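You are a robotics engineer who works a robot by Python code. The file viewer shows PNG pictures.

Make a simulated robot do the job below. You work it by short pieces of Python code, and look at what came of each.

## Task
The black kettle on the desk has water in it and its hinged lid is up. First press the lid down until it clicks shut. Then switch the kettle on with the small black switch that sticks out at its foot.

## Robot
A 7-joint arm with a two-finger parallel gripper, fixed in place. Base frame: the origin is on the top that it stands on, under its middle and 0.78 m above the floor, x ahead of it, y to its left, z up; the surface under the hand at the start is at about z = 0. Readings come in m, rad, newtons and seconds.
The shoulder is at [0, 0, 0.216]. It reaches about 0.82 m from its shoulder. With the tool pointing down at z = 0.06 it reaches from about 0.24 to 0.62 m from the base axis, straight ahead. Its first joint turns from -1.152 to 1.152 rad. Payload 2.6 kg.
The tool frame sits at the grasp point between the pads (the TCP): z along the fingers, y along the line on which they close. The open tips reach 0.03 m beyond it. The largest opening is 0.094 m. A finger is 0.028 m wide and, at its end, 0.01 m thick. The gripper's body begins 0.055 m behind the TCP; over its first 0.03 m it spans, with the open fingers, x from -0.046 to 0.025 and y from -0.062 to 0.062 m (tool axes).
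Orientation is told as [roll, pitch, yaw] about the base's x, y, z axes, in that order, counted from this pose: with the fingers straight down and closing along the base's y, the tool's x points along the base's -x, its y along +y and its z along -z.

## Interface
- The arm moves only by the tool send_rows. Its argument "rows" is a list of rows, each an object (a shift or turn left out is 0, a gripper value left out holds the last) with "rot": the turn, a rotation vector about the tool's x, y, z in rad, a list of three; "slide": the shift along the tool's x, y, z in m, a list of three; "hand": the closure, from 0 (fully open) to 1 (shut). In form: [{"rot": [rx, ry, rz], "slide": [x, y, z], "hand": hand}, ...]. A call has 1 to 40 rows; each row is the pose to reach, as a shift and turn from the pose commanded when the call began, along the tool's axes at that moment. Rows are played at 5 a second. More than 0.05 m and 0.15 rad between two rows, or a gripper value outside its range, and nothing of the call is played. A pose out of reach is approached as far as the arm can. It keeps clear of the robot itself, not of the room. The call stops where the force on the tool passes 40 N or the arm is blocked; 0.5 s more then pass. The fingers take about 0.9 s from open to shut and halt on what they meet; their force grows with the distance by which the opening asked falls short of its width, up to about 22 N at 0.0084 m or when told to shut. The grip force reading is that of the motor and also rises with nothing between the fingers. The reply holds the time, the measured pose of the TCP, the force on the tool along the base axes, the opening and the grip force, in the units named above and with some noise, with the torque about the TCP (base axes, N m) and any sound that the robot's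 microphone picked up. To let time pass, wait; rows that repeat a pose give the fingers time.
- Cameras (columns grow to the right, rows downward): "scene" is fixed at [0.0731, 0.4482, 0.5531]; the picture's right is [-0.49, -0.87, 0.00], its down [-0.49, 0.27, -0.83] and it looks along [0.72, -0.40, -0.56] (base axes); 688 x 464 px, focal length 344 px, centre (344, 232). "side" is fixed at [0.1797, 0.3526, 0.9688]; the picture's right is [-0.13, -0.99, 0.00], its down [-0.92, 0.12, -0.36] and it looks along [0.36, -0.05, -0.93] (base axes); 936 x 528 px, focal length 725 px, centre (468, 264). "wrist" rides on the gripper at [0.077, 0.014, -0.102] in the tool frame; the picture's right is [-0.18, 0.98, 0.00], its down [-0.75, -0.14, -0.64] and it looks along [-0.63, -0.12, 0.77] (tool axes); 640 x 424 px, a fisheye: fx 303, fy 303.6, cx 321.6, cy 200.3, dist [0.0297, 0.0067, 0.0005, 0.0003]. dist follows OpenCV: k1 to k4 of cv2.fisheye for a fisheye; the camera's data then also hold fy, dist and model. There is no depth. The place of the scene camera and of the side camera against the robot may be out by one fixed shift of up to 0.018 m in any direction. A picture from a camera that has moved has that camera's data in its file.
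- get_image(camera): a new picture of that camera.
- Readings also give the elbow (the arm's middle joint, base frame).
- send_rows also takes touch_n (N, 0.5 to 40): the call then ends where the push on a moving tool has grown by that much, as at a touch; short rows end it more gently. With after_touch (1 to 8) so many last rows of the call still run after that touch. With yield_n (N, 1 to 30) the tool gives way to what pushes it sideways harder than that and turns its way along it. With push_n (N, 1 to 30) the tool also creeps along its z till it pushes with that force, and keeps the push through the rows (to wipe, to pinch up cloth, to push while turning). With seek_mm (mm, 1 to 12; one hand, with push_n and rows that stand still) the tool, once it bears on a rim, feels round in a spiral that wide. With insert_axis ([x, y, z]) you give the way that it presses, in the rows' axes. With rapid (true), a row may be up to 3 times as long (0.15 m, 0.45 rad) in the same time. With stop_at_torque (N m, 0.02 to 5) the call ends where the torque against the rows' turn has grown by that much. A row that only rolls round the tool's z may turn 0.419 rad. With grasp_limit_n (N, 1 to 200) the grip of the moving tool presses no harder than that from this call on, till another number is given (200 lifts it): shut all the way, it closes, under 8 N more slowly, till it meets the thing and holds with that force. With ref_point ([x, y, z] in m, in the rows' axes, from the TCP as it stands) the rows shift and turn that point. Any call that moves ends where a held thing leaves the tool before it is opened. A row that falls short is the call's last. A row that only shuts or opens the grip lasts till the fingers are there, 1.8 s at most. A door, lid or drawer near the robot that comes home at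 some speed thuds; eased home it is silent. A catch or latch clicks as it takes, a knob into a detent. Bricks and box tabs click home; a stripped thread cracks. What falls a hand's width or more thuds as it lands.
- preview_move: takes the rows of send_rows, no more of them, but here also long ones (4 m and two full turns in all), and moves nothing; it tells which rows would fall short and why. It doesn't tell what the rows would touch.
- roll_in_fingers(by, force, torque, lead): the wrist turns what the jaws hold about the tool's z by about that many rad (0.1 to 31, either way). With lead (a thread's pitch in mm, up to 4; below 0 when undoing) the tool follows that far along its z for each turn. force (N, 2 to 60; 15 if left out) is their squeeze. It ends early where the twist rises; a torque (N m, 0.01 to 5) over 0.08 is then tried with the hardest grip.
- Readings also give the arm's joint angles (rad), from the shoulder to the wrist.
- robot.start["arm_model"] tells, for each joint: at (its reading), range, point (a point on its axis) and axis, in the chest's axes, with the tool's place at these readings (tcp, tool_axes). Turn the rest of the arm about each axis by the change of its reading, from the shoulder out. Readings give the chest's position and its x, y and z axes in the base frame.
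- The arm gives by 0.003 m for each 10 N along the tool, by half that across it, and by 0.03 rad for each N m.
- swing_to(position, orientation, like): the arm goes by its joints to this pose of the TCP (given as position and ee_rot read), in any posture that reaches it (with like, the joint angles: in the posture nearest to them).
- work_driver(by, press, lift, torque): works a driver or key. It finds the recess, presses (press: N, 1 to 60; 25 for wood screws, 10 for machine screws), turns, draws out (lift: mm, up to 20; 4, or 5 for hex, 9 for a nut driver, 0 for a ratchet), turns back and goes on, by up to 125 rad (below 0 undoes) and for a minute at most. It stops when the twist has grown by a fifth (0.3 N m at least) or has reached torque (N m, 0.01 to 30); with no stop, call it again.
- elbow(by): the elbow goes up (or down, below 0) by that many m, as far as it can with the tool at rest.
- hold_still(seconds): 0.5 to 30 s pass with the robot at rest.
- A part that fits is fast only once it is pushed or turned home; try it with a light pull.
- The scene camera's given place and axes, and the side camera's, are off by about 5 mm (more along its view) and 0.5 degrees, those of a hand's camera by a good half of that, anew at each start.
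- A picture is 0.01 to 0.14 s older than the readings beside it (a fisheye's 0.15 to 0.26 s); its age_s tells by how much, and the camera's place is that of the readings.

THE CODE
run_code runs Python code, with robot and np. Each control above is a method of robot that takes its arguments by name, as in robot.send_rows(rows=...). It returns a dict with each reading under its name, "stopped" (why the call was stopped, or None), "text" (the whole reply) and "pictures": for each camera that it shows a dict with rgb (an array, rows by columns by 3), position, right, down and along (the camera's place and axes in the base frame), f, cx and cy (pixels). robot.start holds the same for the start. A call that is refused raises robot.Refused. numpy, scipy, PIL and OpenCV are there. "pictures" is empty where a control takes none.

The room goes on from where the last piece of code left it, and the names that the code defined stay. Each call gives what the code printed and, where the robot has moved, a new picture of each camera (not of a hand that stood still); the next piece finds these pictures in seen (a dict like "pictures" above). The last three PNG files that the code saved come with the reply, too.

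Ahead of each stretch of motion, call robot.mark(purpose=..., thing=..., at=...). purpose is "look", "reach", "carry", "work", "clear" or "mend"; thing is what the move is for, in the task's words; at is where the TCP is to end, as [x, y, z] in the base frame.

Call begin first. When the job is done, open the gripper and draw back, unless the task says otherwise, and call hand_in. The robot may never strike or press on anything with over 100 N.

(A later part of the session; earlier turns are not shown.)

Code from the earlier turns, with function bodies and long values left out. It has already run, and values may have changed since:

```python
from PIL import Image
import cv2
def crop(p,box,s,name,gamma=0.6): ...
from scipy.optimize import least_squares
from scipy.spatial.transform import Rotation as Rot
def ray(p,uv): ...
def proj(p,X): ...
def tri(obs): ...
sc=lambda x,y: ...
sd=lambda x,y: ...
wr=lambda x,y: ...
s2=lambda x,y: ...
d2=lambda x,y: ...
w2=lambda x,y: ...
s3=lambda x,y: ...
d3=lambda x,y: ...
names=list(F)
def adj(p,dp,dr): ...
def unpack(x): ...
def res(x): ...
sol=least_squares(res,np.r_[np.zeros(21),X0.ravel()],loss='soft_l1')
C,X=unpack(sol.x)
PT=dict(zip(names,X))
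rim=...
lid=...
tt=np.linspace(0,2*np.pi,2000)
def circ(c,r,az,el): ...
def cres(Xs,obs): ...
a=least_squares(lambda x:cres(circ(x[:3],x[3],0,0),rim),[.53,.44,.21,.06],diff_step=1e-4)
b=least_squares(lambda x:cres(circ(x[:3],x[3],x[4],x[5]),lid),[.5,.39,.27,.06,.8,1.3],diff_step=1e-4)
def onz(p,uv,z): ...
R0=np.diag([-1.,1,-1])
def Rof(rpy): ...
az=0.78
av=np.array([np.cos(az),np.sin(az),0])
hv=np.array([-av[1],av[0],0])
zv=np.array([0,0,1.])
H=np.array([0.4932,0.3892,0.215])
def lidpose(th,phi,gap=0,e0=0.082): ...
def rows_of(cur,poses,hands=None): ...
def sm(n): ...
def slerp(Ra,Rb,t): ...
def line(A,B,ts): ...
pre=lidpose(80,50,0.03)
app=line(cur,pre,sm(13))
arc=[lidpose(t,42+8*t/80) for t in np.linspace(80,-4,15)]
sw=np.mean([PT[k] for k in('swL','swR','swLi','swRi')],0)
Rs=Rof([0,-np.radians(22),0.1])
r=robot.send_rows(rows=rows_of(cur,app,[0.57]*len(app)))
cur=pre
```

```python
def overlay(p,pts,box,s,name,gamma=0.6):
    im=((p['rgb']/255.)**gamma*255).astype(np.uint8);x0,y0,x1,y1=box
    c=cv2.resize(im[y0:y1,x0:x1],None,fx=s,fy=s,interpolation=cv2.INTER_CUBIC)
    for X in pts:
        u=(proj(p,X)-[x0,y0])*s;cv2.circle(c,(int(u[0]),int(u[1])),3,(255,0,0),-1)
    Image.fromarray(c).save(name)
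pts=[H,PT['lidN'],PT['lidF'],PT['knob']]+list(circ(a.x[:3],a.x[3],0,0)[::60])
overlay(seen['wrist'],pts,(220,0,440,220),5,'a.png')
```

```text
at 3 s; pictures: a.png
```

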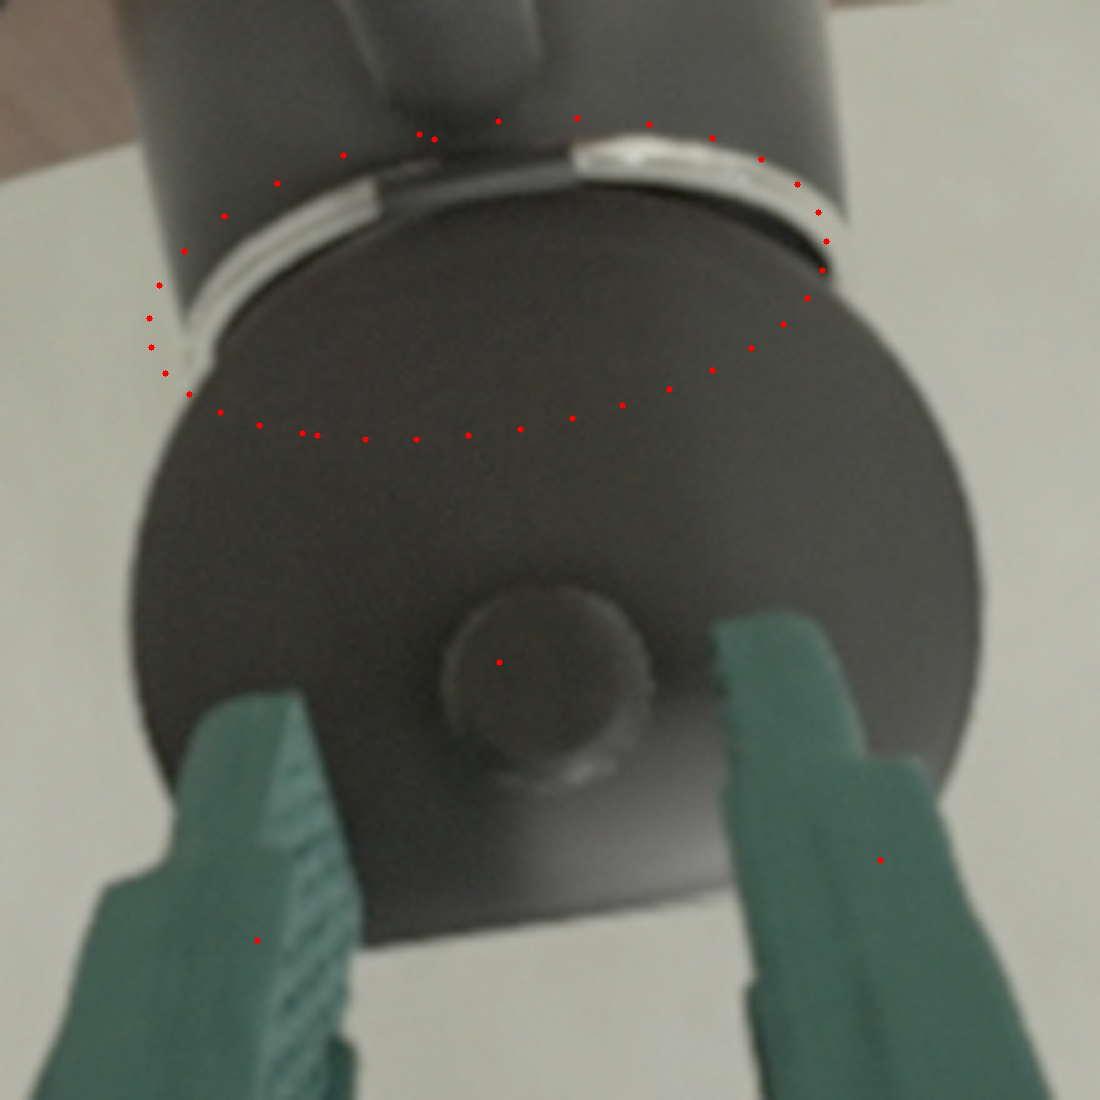

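```python
W1=seen['wrist'];Rw1=Rof(r['ee_rot'])@R0.T
w4=lambda x,y:np.array([220+x/5,y/5])
extra=[(W1,Rw1,{'knob':w4(545,682)})]
def wadj(p,Rw,x):return adj(p,Rw@x[15:18],Rw@x[18:21])
def res2(x):
    r_=list(res(x));X=x[21:].reshape(-1,3)
    for p,Rw,ob in extra:
        q=wadj(p,Rw,x)
        for n,u in ob.items():r_+=list((proj(q,X[names.index(n)])-u)/1.5)
    return np.array(r_)
sol=least_squares(res2,sol.x,loss='soft_l1');C,X=unpack(sol.x);PT=dict(zip(names,X))
for n in names[:8]:print(n,PT[n])
C['w1']=wadj(W1,Rw1,sol.x)
rim['w1']=[w4(*u) for u in[(205,325),(250,265),(310,220),(370,198),(590,160),(660,160),(740,178),(810,215)]]
a=least_squares(lambda x:cres(circ(x[:3],x[3],0,0),rim),a.x,diff_step=1e-4);print(a.x,a.fun)
print('lateral knob',(PT['knob']-H)@hv,'centre',(a.x[:3]-H)@hv,(a.x[:3]-H)@av)
o,d=ray(C['w1'],w4(478,182));Hh=o+d*((H-o)@av)/(d@av);print(Hh,(Hh-H)@hv)
pts=[H,PT['lidN'],PT['lidF'],PT['knob']]+list(circ(a.x[:3],a.x[3],0,0)[::60])
overlay(C['w1'],pts,(220,0,440,220),5,'a.png')
```

```text
lidN [0.4723 0.4292 0.3187]
lidF [0.5326 0.373  0.3167]
knob [0.4833 0.3812 0.2929]
swL [0.4183 0.4789 0.0411]
swR [0.4132 0.4563 0.0382]
swLi [0.4455 0.4716 0.0448]
swRi [0.4403 0.4487 0.0407]
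swroot [0.4622 0.4556 0.0408]
[0.5345 0.4344 0.2154 0.0575] [-0.0468  0.5728  1.2466  1.8517  1.6863  1.4142  1.8711 -1.2576 -0.0368
 -0.0463 -0.4787 -0.3705 -0.4268  1.0509  0.6746  0.2761 -0.0762  1.7747
  1.7599  1.0333  1.2139  2.6786  1.6729 -1.8335 -0.9507  0.1598 -0.6397
 -1.3355 -0.8432 -1.4945 -2.4157]
lateral knob 0.0012821174255061116 centre 0.0031262816894992588 0.06114096269613223
[0.4915 0.391  0.2203] 0.0024882306104607194
at 3 s; pictures: a.png
```

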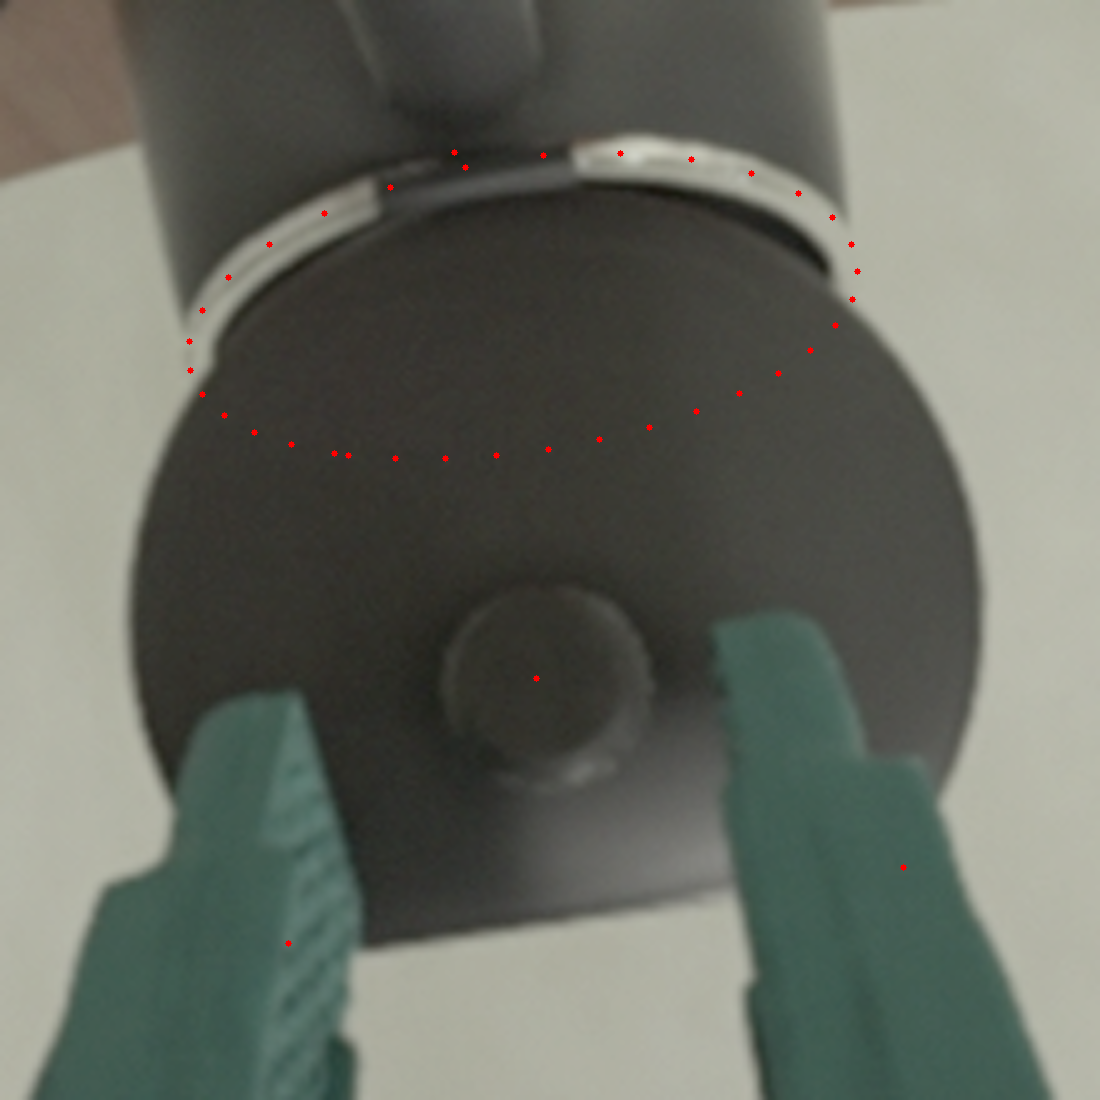

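```python
H=np.array([0.4918,0.3907,0.216])
ths=list(np.arange(80,10,-3.2))+list(np.arange(10,-4.1,-1.4))
path=[lidpose(80,50,g) for g in np.linspace(.03,0,7)[1:-1]]+[lidpose(t,42+8*max(t,0)/80) for t in ths]
print(len(path))
robot.mark(purpose='work',thing='kettle lid',at=lidpose(0,42)[0].tolist())
r=robot.send_rows(rows=rows_of(cur,path),touch_n=4)
print(r['text'],lidpose(0,42)[0])
```

```text
38
clock: 11.3
position: [0.5356, 0.4347, 0.2544]
ee_rot: [-0.002, -0.733, 0.78]
contact_force: [-0.6, -0.5, 0.1]
moment: [0.02, 0.0, -0.02]
grip_width: 0.0403
finger_force: 0.2
joint angles: [-0.595, 0.82, 0.141, 0.86, -0.255, 0.855, -0.335]
elbow: [0.2005, 0.1416, 0.4047]
joints allow a turn about the tool's z of: [3.84, -2.967]
chest position: [-0.0008, 0.0007, 0.2175]
chest axes: [[1.0, 0.0, 0.0], [0.0, 1.0, 0.0], [0.0, 0.0, 1.0]]
heard: click
stopped in row 38: the force on the tool changed by as much as was asked; the commanded pose now lies on the row's line, as far along as the tool got [0.5358 0.4343 0.254 ]
at 11 s; pictures: scene, wrist, side
```

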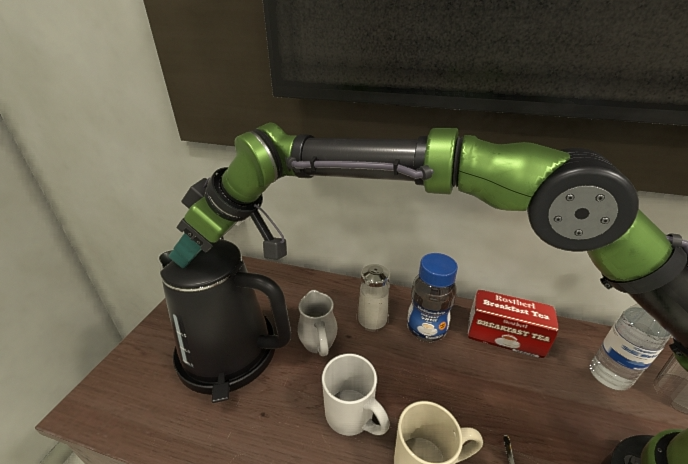

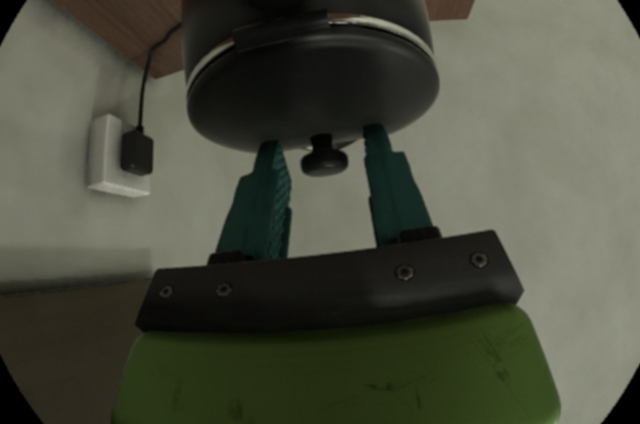

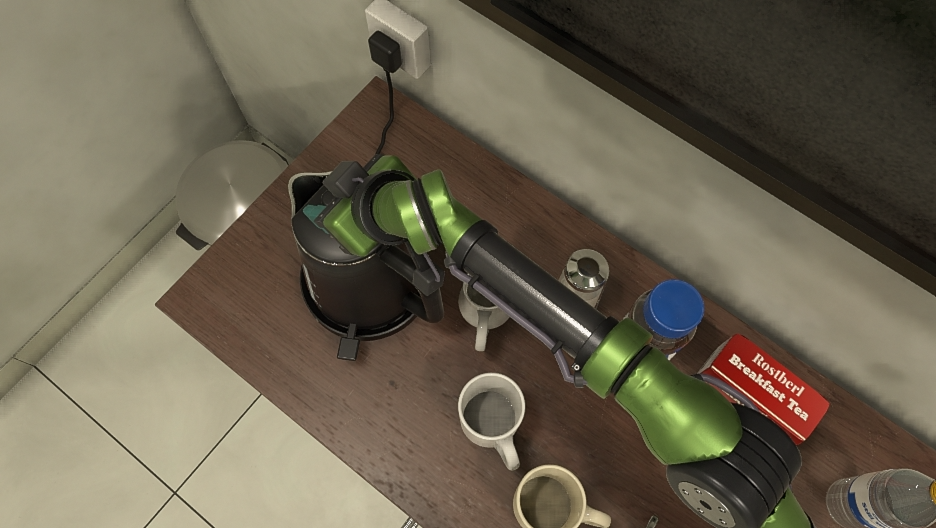

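```python
crop(seen['scene'],(140,180,320,420),5,'a.png')
cur=(np.array(r['position']),Rof([0,-np.radians(42),az]))
sw=np.mean([PT[k] for k in('swL','swR','swLi','swRi')],0);K=np.array([0.535,0.434,0])
out=sw-K;out[2]=0;out/=np.linalg.norm(out)
Rs=Rof([0,-np.radians(24),0.0])
tipS=sw+0.003*out-0.011*Rs[:,0]
tip0=cur[0]+0.03*cur[1][:,2]
from math import comb
def bez(cp,t):
    n=len(cp)-1;return sum(comb(n,i)*t**i*(1-t)**(n-i)*np.array(c) for i,c in enumerate(cp))
cp=[tip0,(0.528,0.428,0.315),(0.41,0.47,0.32),(0.405,0.468,0.17),tipS+[-.002,0,.025]]
path=[];hands=[]
for t in sm(18):
    R=slerp(cur[1],Rs,np.clip((t-0.1)/0.8,0,1));tip=bez(cp,t);path.append((tip-0.03*R[:,2],R));hands.append(0.57 if t<0.2 else 1)
    print(round(t,2),tip,'r',round(np.linalg.norm((tip-K)[:2]),3),'lat',round((tip-H)@hv,3),'cam',tip+R@[.09,.016,-.145])
print(tipS,robot.preview_move(rows=rows_of(cur,path+[(tipS-0.03*Rs[:,2]-[0,0,.02],Rs)]))['text'])
```

```text
0.01 [0.549  0.4481 0.235 ] r 0.02 lat 0.001 cam [0.4213 0.3442 0.2826]
0.03 [0.5462 0.4464 0.2429] r 0.017 lat 0.001 cam [0.4184 0.3425 0.2904]
0.07 [0.5406 0.4445 0.254 ] r 0.012 lat 0.004 cam [0.4128 0.3407 0.3015]
0.13 [0.5313 0.4435 0.266 ] r 0.01 lat 0.01 cam [0.4014 0.3431 0.3152]
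0.19 [0.5181 0.4438 0.2763] r 0.02 lat 0.019 cam [0.3836 0.3519 0.3295]
0.26 [0.5017 0.4458 0.2826] r 0.035 lat 0.032 cam [0.3627 0.3638 0.3403]
0.34 [0.4834 0.4491 0.2827] r 0.054 lat 0.047 cam [0.3405 0.3782 0.3453]
0.42 [0.4651 0.4532 0.2753] r 0.073 lat 0.063 cam [0.319  0.3945 0.3431]
0.5 [0.4485 0.4573 0.2602] r 0.09 lat 0.078 cam [0.3004 0.4113 0.3332]
0.58 [0.4354 0.461  0.2381] r 0.103 lat 0.09 cam [0.2864 0.4278 0.3163]
0.66 [0.4265 0.4637 0.2109] r 0.113 lat 0.098 cam [0.2779 0.4432 0.2939]
0.74 [0.422  0.4653 0.1811] r 0.117 lat 0.102 cam [0.2748 0.4568 0.2684]
0.81 [0.4214 0.4659 0.1513] r 0.118 lat 0.103 cam [0.2763 0.4684 0.2425]
0.87 [0.4235 0.4659 0.1241] r 0.116 lat 0.102 cam [0.281  0.478  0.2186]
0.93 [0.427  0.4656 0.1014] r 0.112 lat 0.099 cam [0.2858 0.4816 0.1973]
0.97 [0.4307 0.4651 0.0846] r 0.109 lat 0.096 cam [0.2895 0.4811 0.1805]
0.99 [0.4335 0.4648 0.0742] r 0.106 lat 0.094 cam [0.2923 0.4808 0.1701]
1.0 [0.4345 0.4647 0.0707] r 0.105 lat 0.093 cam [0.2933 0.4807 0.1665]
[0.4365 0.4647 0.0457] every row is in reach
at 11 s; pictures: scene, wrist, side, a.png
```

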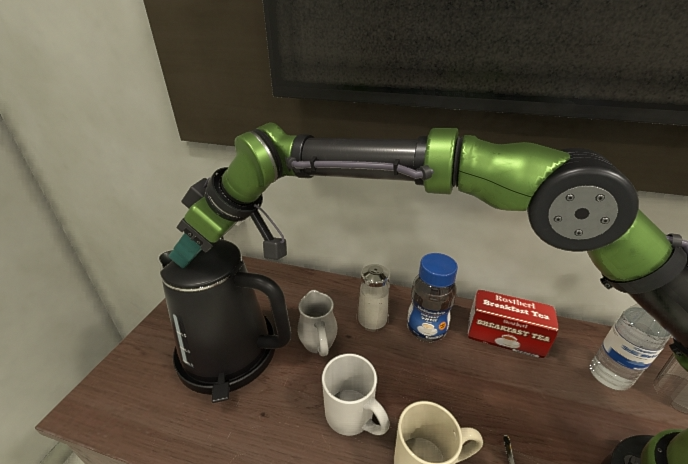

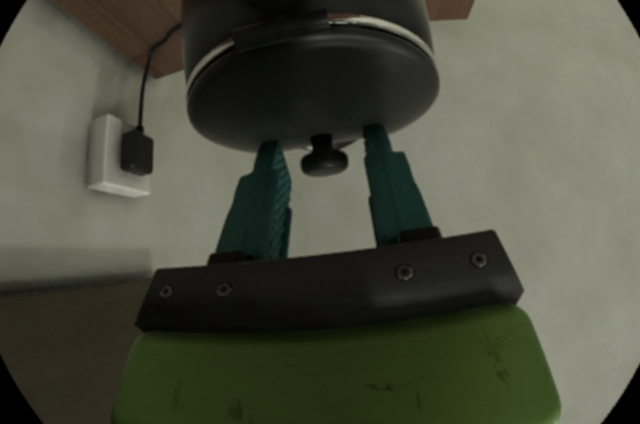

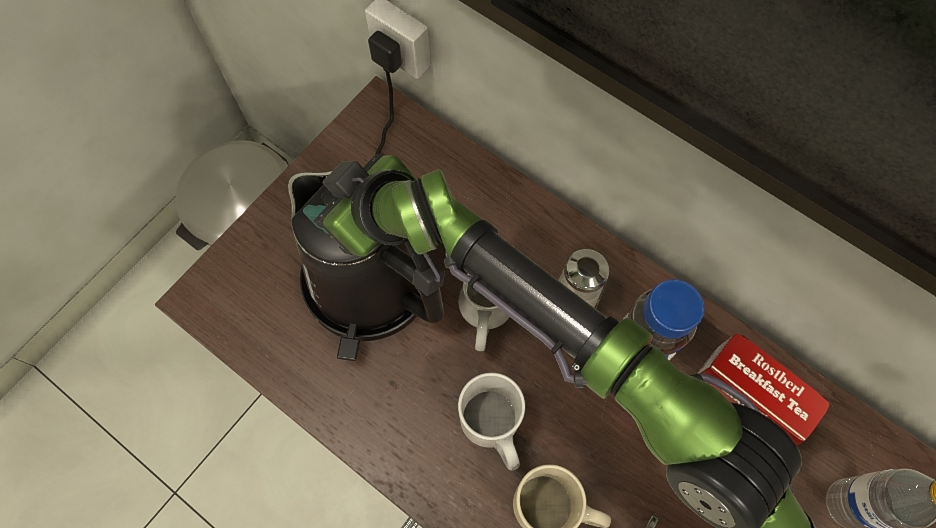

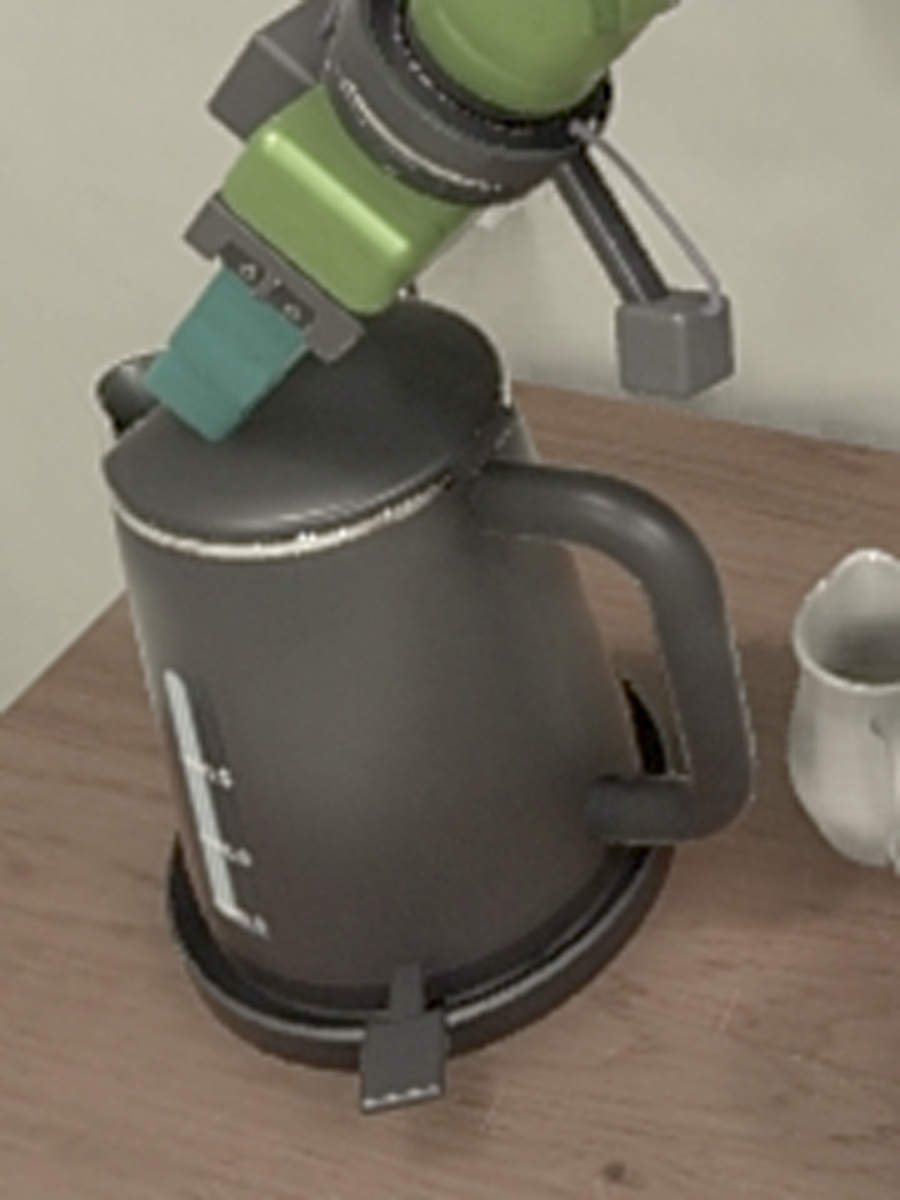

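```python
robot.mark(purpose='reach',thing='small black switch',at=path[-1][0].tolist())
r=robot.send_rows(rows=rows_of(cur,path,hands))
print(r['text'],path[-1][0]);cur=path[-1]
```

```text
clock: 15.2
position: [0.4222, 0.4644, 0.0966]
ee_rot: [0.0, -0.424, 0.001]
contact_force: [-0.1, -0.2, -0.7]
moment: [0.01, -0.02, -0.04]
grip_width: 0.0002
finger_force: 15.5
joint angles: [-0.962, 0.997, -0.045, 0.932, -0.677, 1.157, 0.791]
elbow: [0.16, 0.2264, 0.3608]
joints allow a turn about the tool's z of: [2.269, -3.84]
chest position: [-0.0008, 0.0007, 0.2175]
chest axes: [[1.0, 0.0, 0.0], [0.0, 1.0, 0.0], [0.0, 0.0, 1.0]] [0.4223 0.4647 0.0981]
at 15 s; pictures: scene, wrist, side
```

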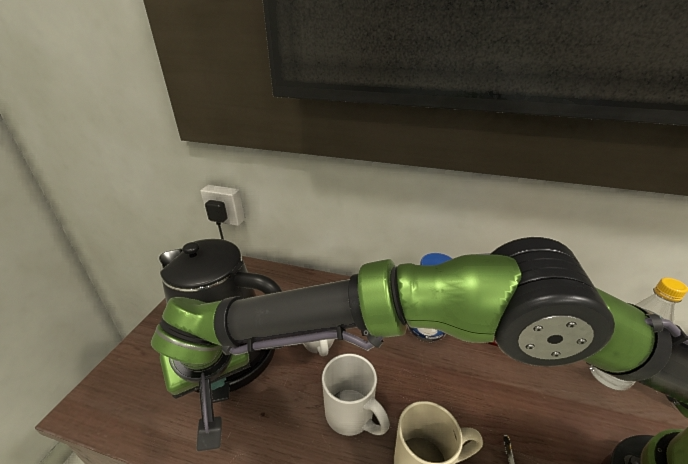

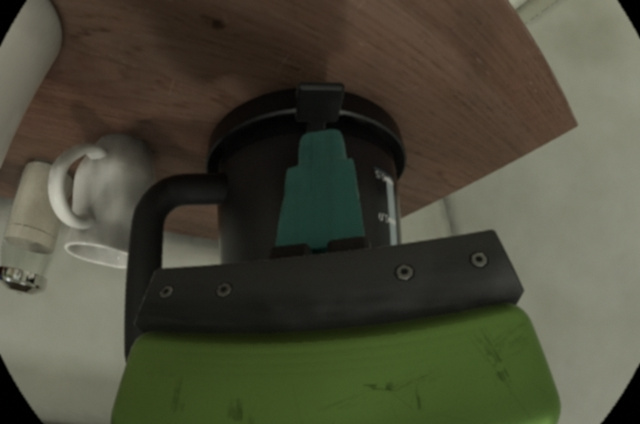

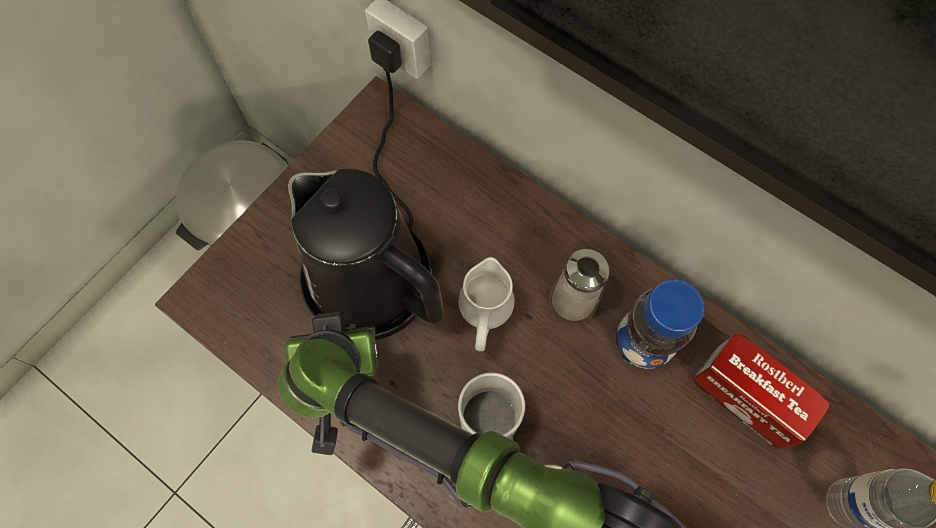

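```python
W2=seen['wrist'];Rw2=Rof(r['ee_rot'])@R0.T;C['w2']=wadj(W2,Rw2,sol.x)
Rm=Rof(r['ee_rot']);pm=np.array(r['position'])
overlay(C['w2'],[PT[k] for k in('swL','swR','swLi','swRi')]+[sw+.003*out]+[pm+Rm@[.0125,y,.03] for y in(-.009,.009)],(260,50,380,170),8,'a.png',0.5)
```

```text
at 15 s; pictures: a.png
```

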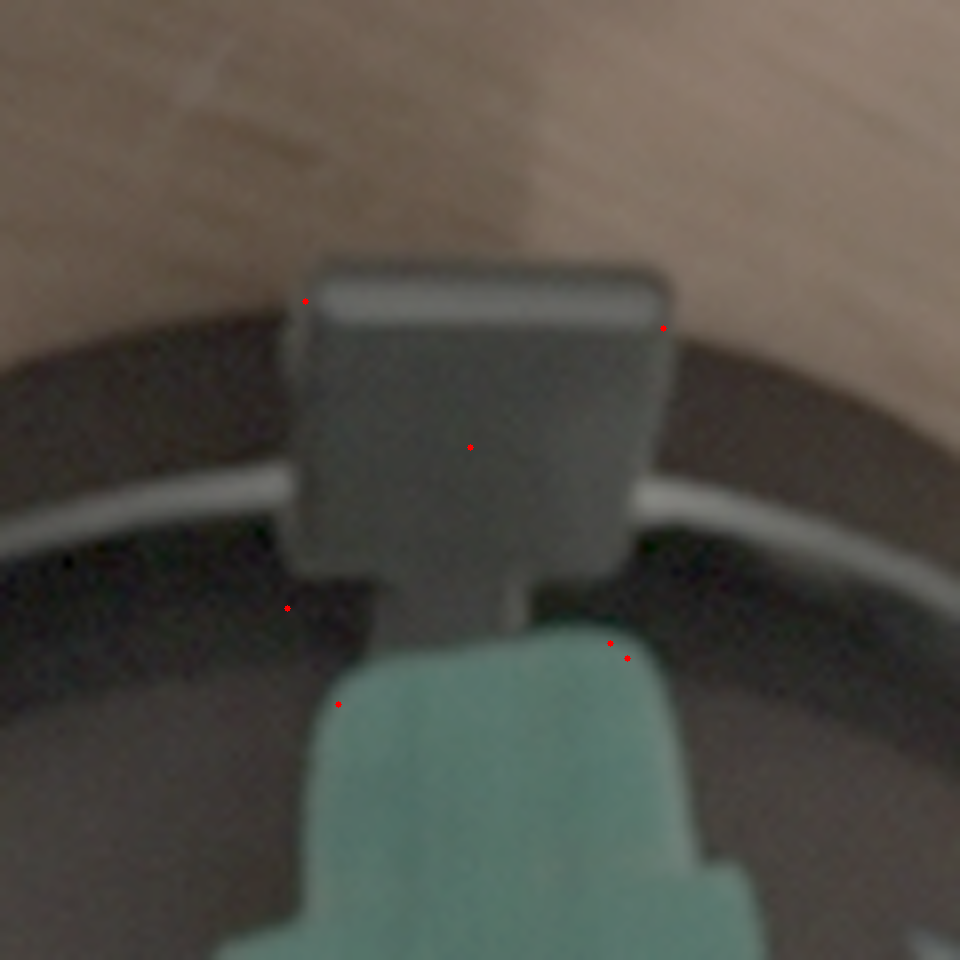

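```python
pS=tipS-0.03*Rs[:,2]+[-.001,0,0]
dz=[.021,.016,.011,.007]+list(np.arange(.004,-.0181,-.002))
path=[(pS+[-.001*max(d,0)/.025,0,d],Rs) for d in dz]
robot.mark(purpose='work',thing='small black switch',at=(pS-[0,0,.012]).tolist())
r=robot.send_rows(rows=rows_of(cur,path),touch_n=7)
print(r['text'],pS)
```

```text
clock: 18.8
position: [0.4222, 0.4644, 0.0621]
ee_rot: [-0.002, -0.424, 0.003]
contact_force: [-0.8, 0.0, 1.6]
moment: [0.0, -0.03, 0.02]
grip_width: 0.0002
finger_force: 16.0
joint angles: [-0.96, 1.049, -0.049, 0.942, -0.667, 1.086, 0.838]
elbow: [0.1643, 0.2307, 0.3454]
joints allow a turn about the tool's z of: [2.269, -4.014]
chest position: [-0.0008, 0.0007, 0.2175]
chest axes: [[1.0, 0.0, 0.0], [0.0, 1.0, 0.0], [0.0, 0.0, 1.0]]
heard: click
stopped in row 16: the force on the tool changed by as much as was asked; the commanded pose now lies on the row's line, as far along as the tool got [0.4233 0.4647 0.0731]
at 19 s; pictures: scene, wrist, side
```

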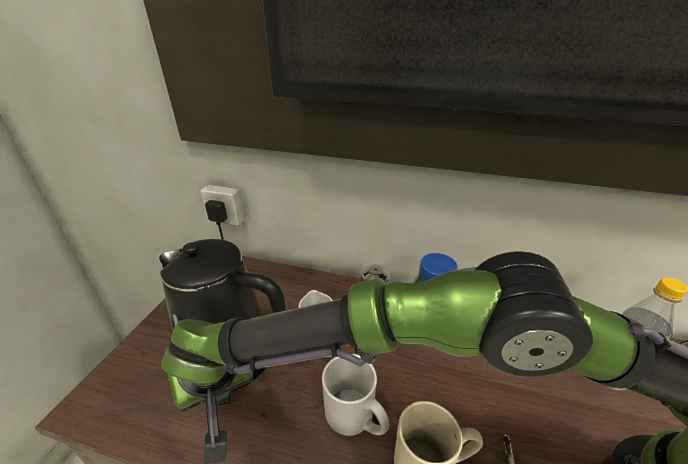

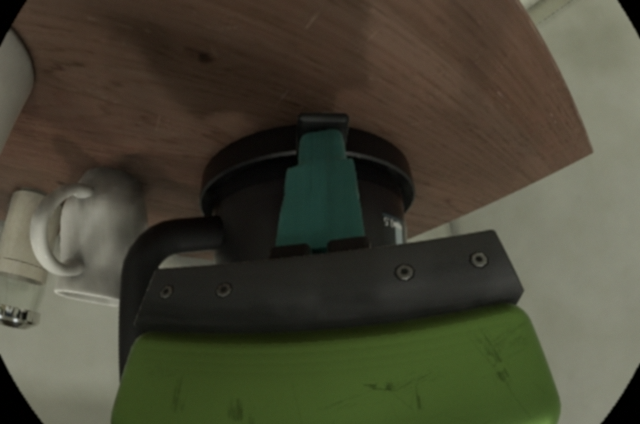

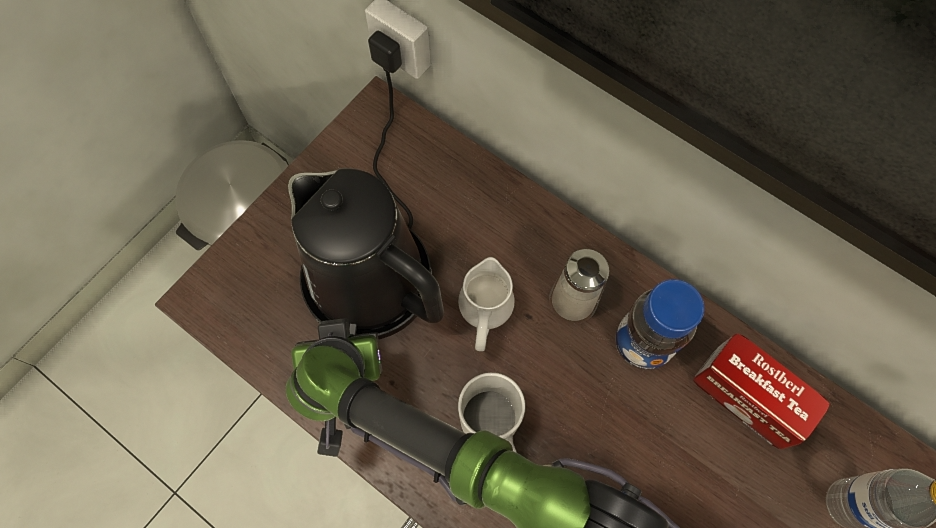

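```python
cur=(np.array(r['position']),Rs)
end=np.array([0.33,0.34,0.26])
cp=[cur[0],cur[0]+[-.02,0,.09],(0.35,0.42,0.23),end]
ts=sm(11)
path=[(bez(cp,t),Rs) for t in ts];hands=[1 if t<0.3 else 0 for t in ts]
robot.mark(purpose='clear',thing='kettle',at=end.tolist())
r=robot.send_rows(rows=rows_of(cur,path,hands));print(r['text']);cur=path[-1]
I={c:robot.get_image(camera=c)['pictures'][c] for c in('scene','side')}
crop(I['scene'],(140,180,320,420),5,'a.png');crop(I['side'],(270,150,470,380),5,'b.png')
```

```text
clock: 21.5
position: [0.3318, 0.3404, 0.2616]
ee_rot: [-0.001, -0.417, 0.001]
contact_force: [-0.5, -0.6, -0.4]
moment: [0.01, 0.01, 0.0]
grip_width: 0.0933
finger_force: 0.0
joint angles: [-0.901, 0.3, 0.042, 1.555, -0.747, 1.257, 0.747]
elbow: [0.0715, 0.0904, 0.5045]
joints allow a turn about the tool's z of: [2.269, -3.84]
chest position: [-0.0008, 0.0007, 0.2175]
chest axes: [[1.0, 0.0, 0.0], [0.0, 1.0, 0.0], [0.0, 0.0, 1.0]]
at 21 s; pictures: scene, wrist, side, a.png, b.png
```

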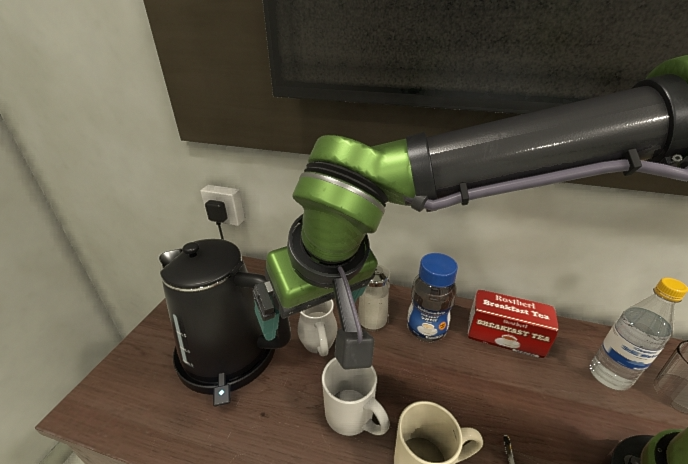

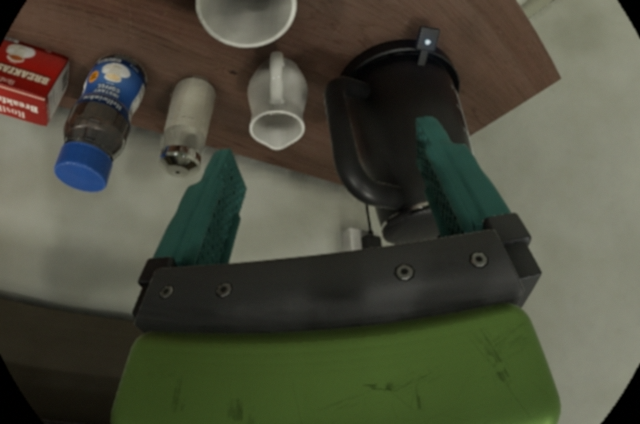

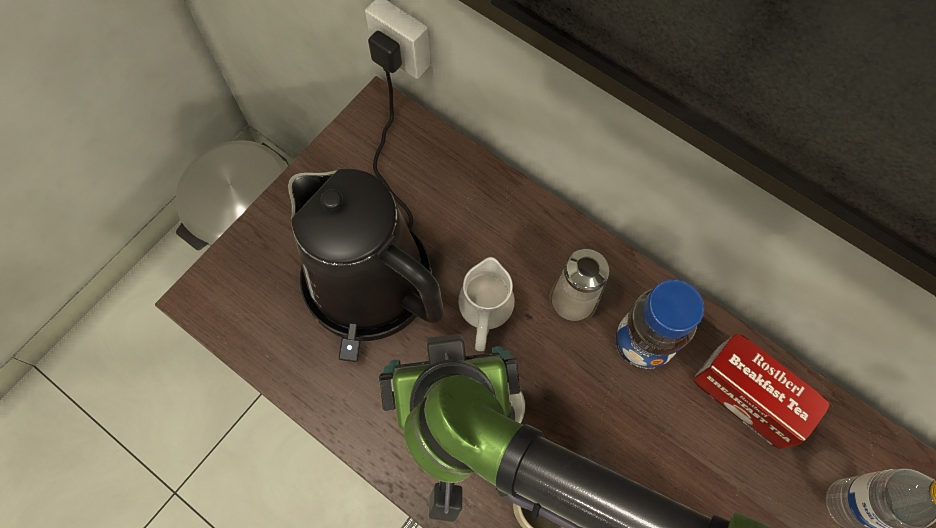

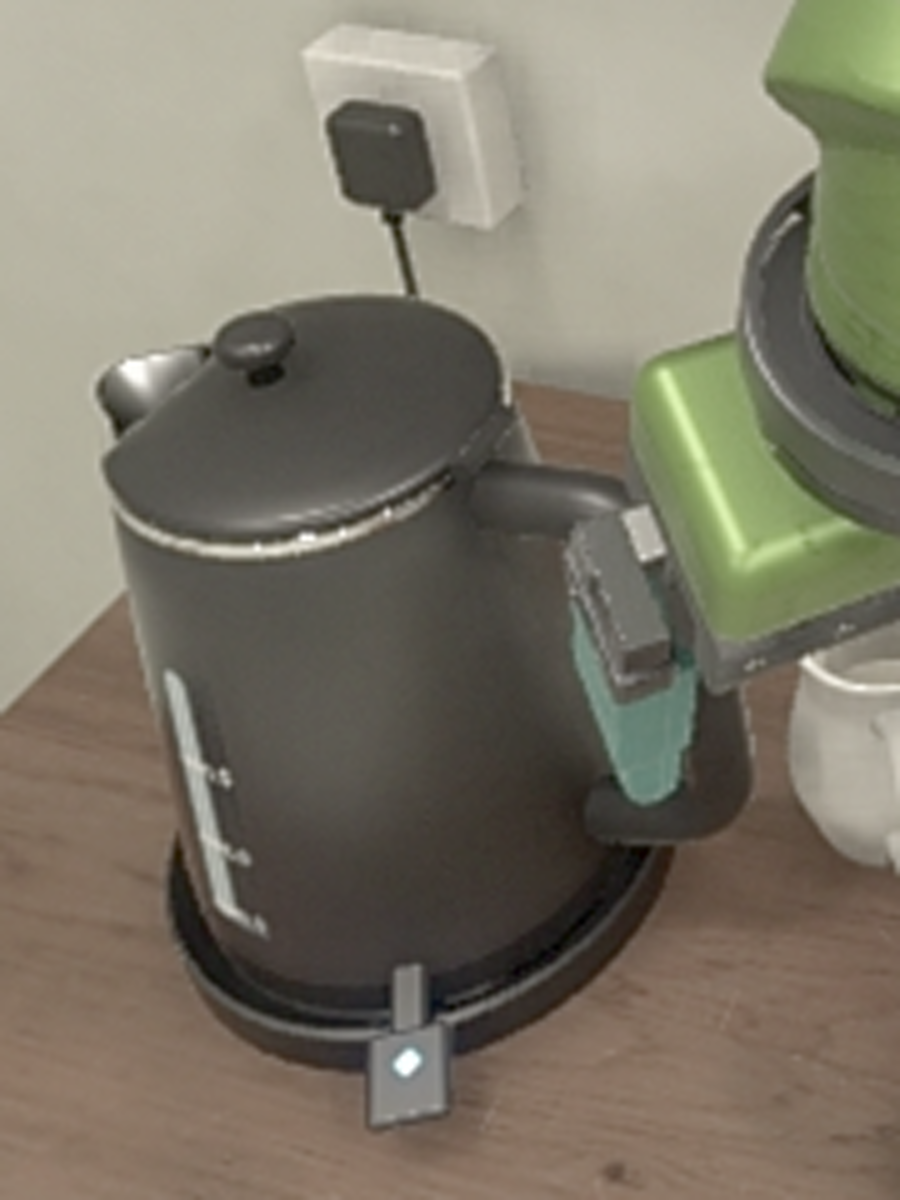

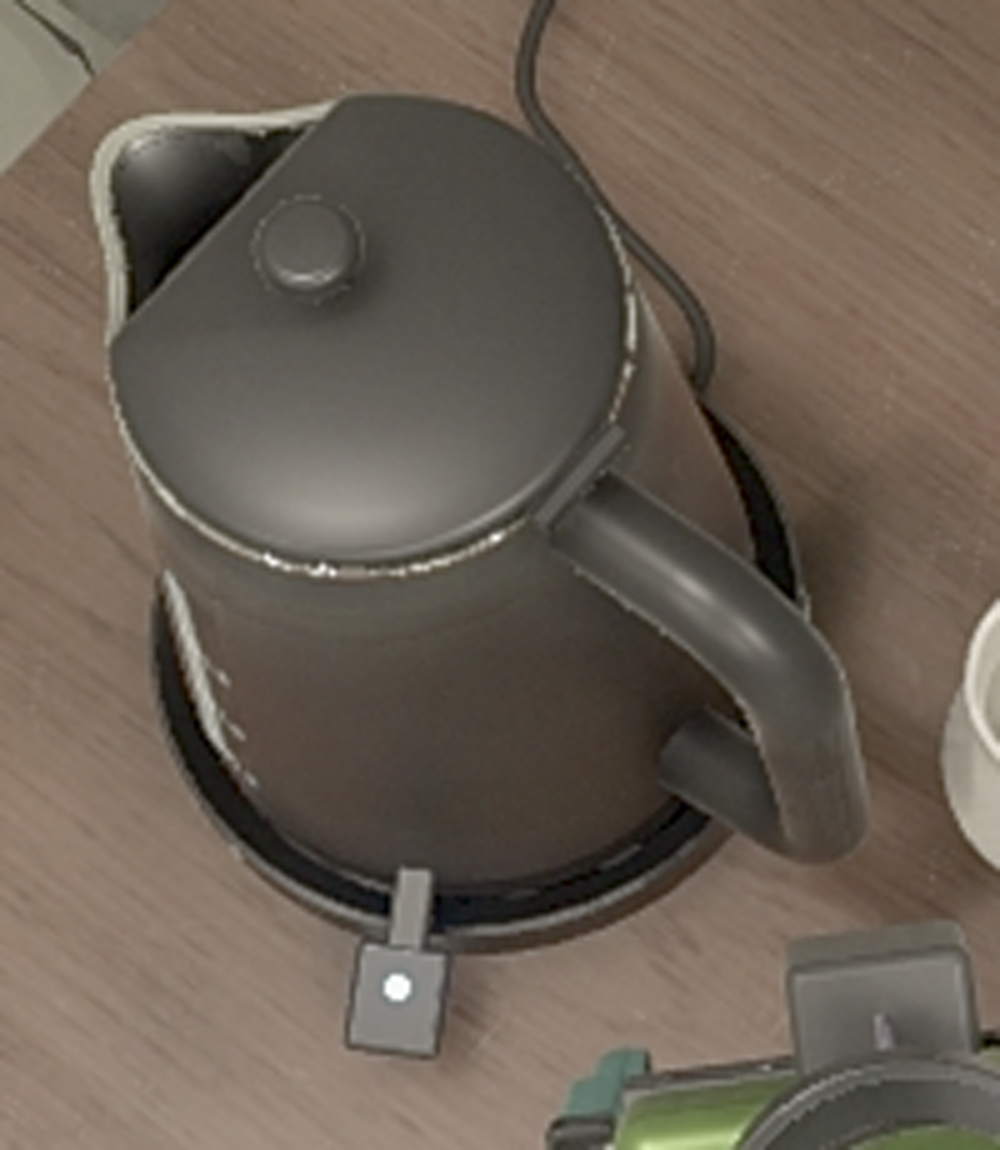

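Request:
hand_in()

```text
Handed in.
```

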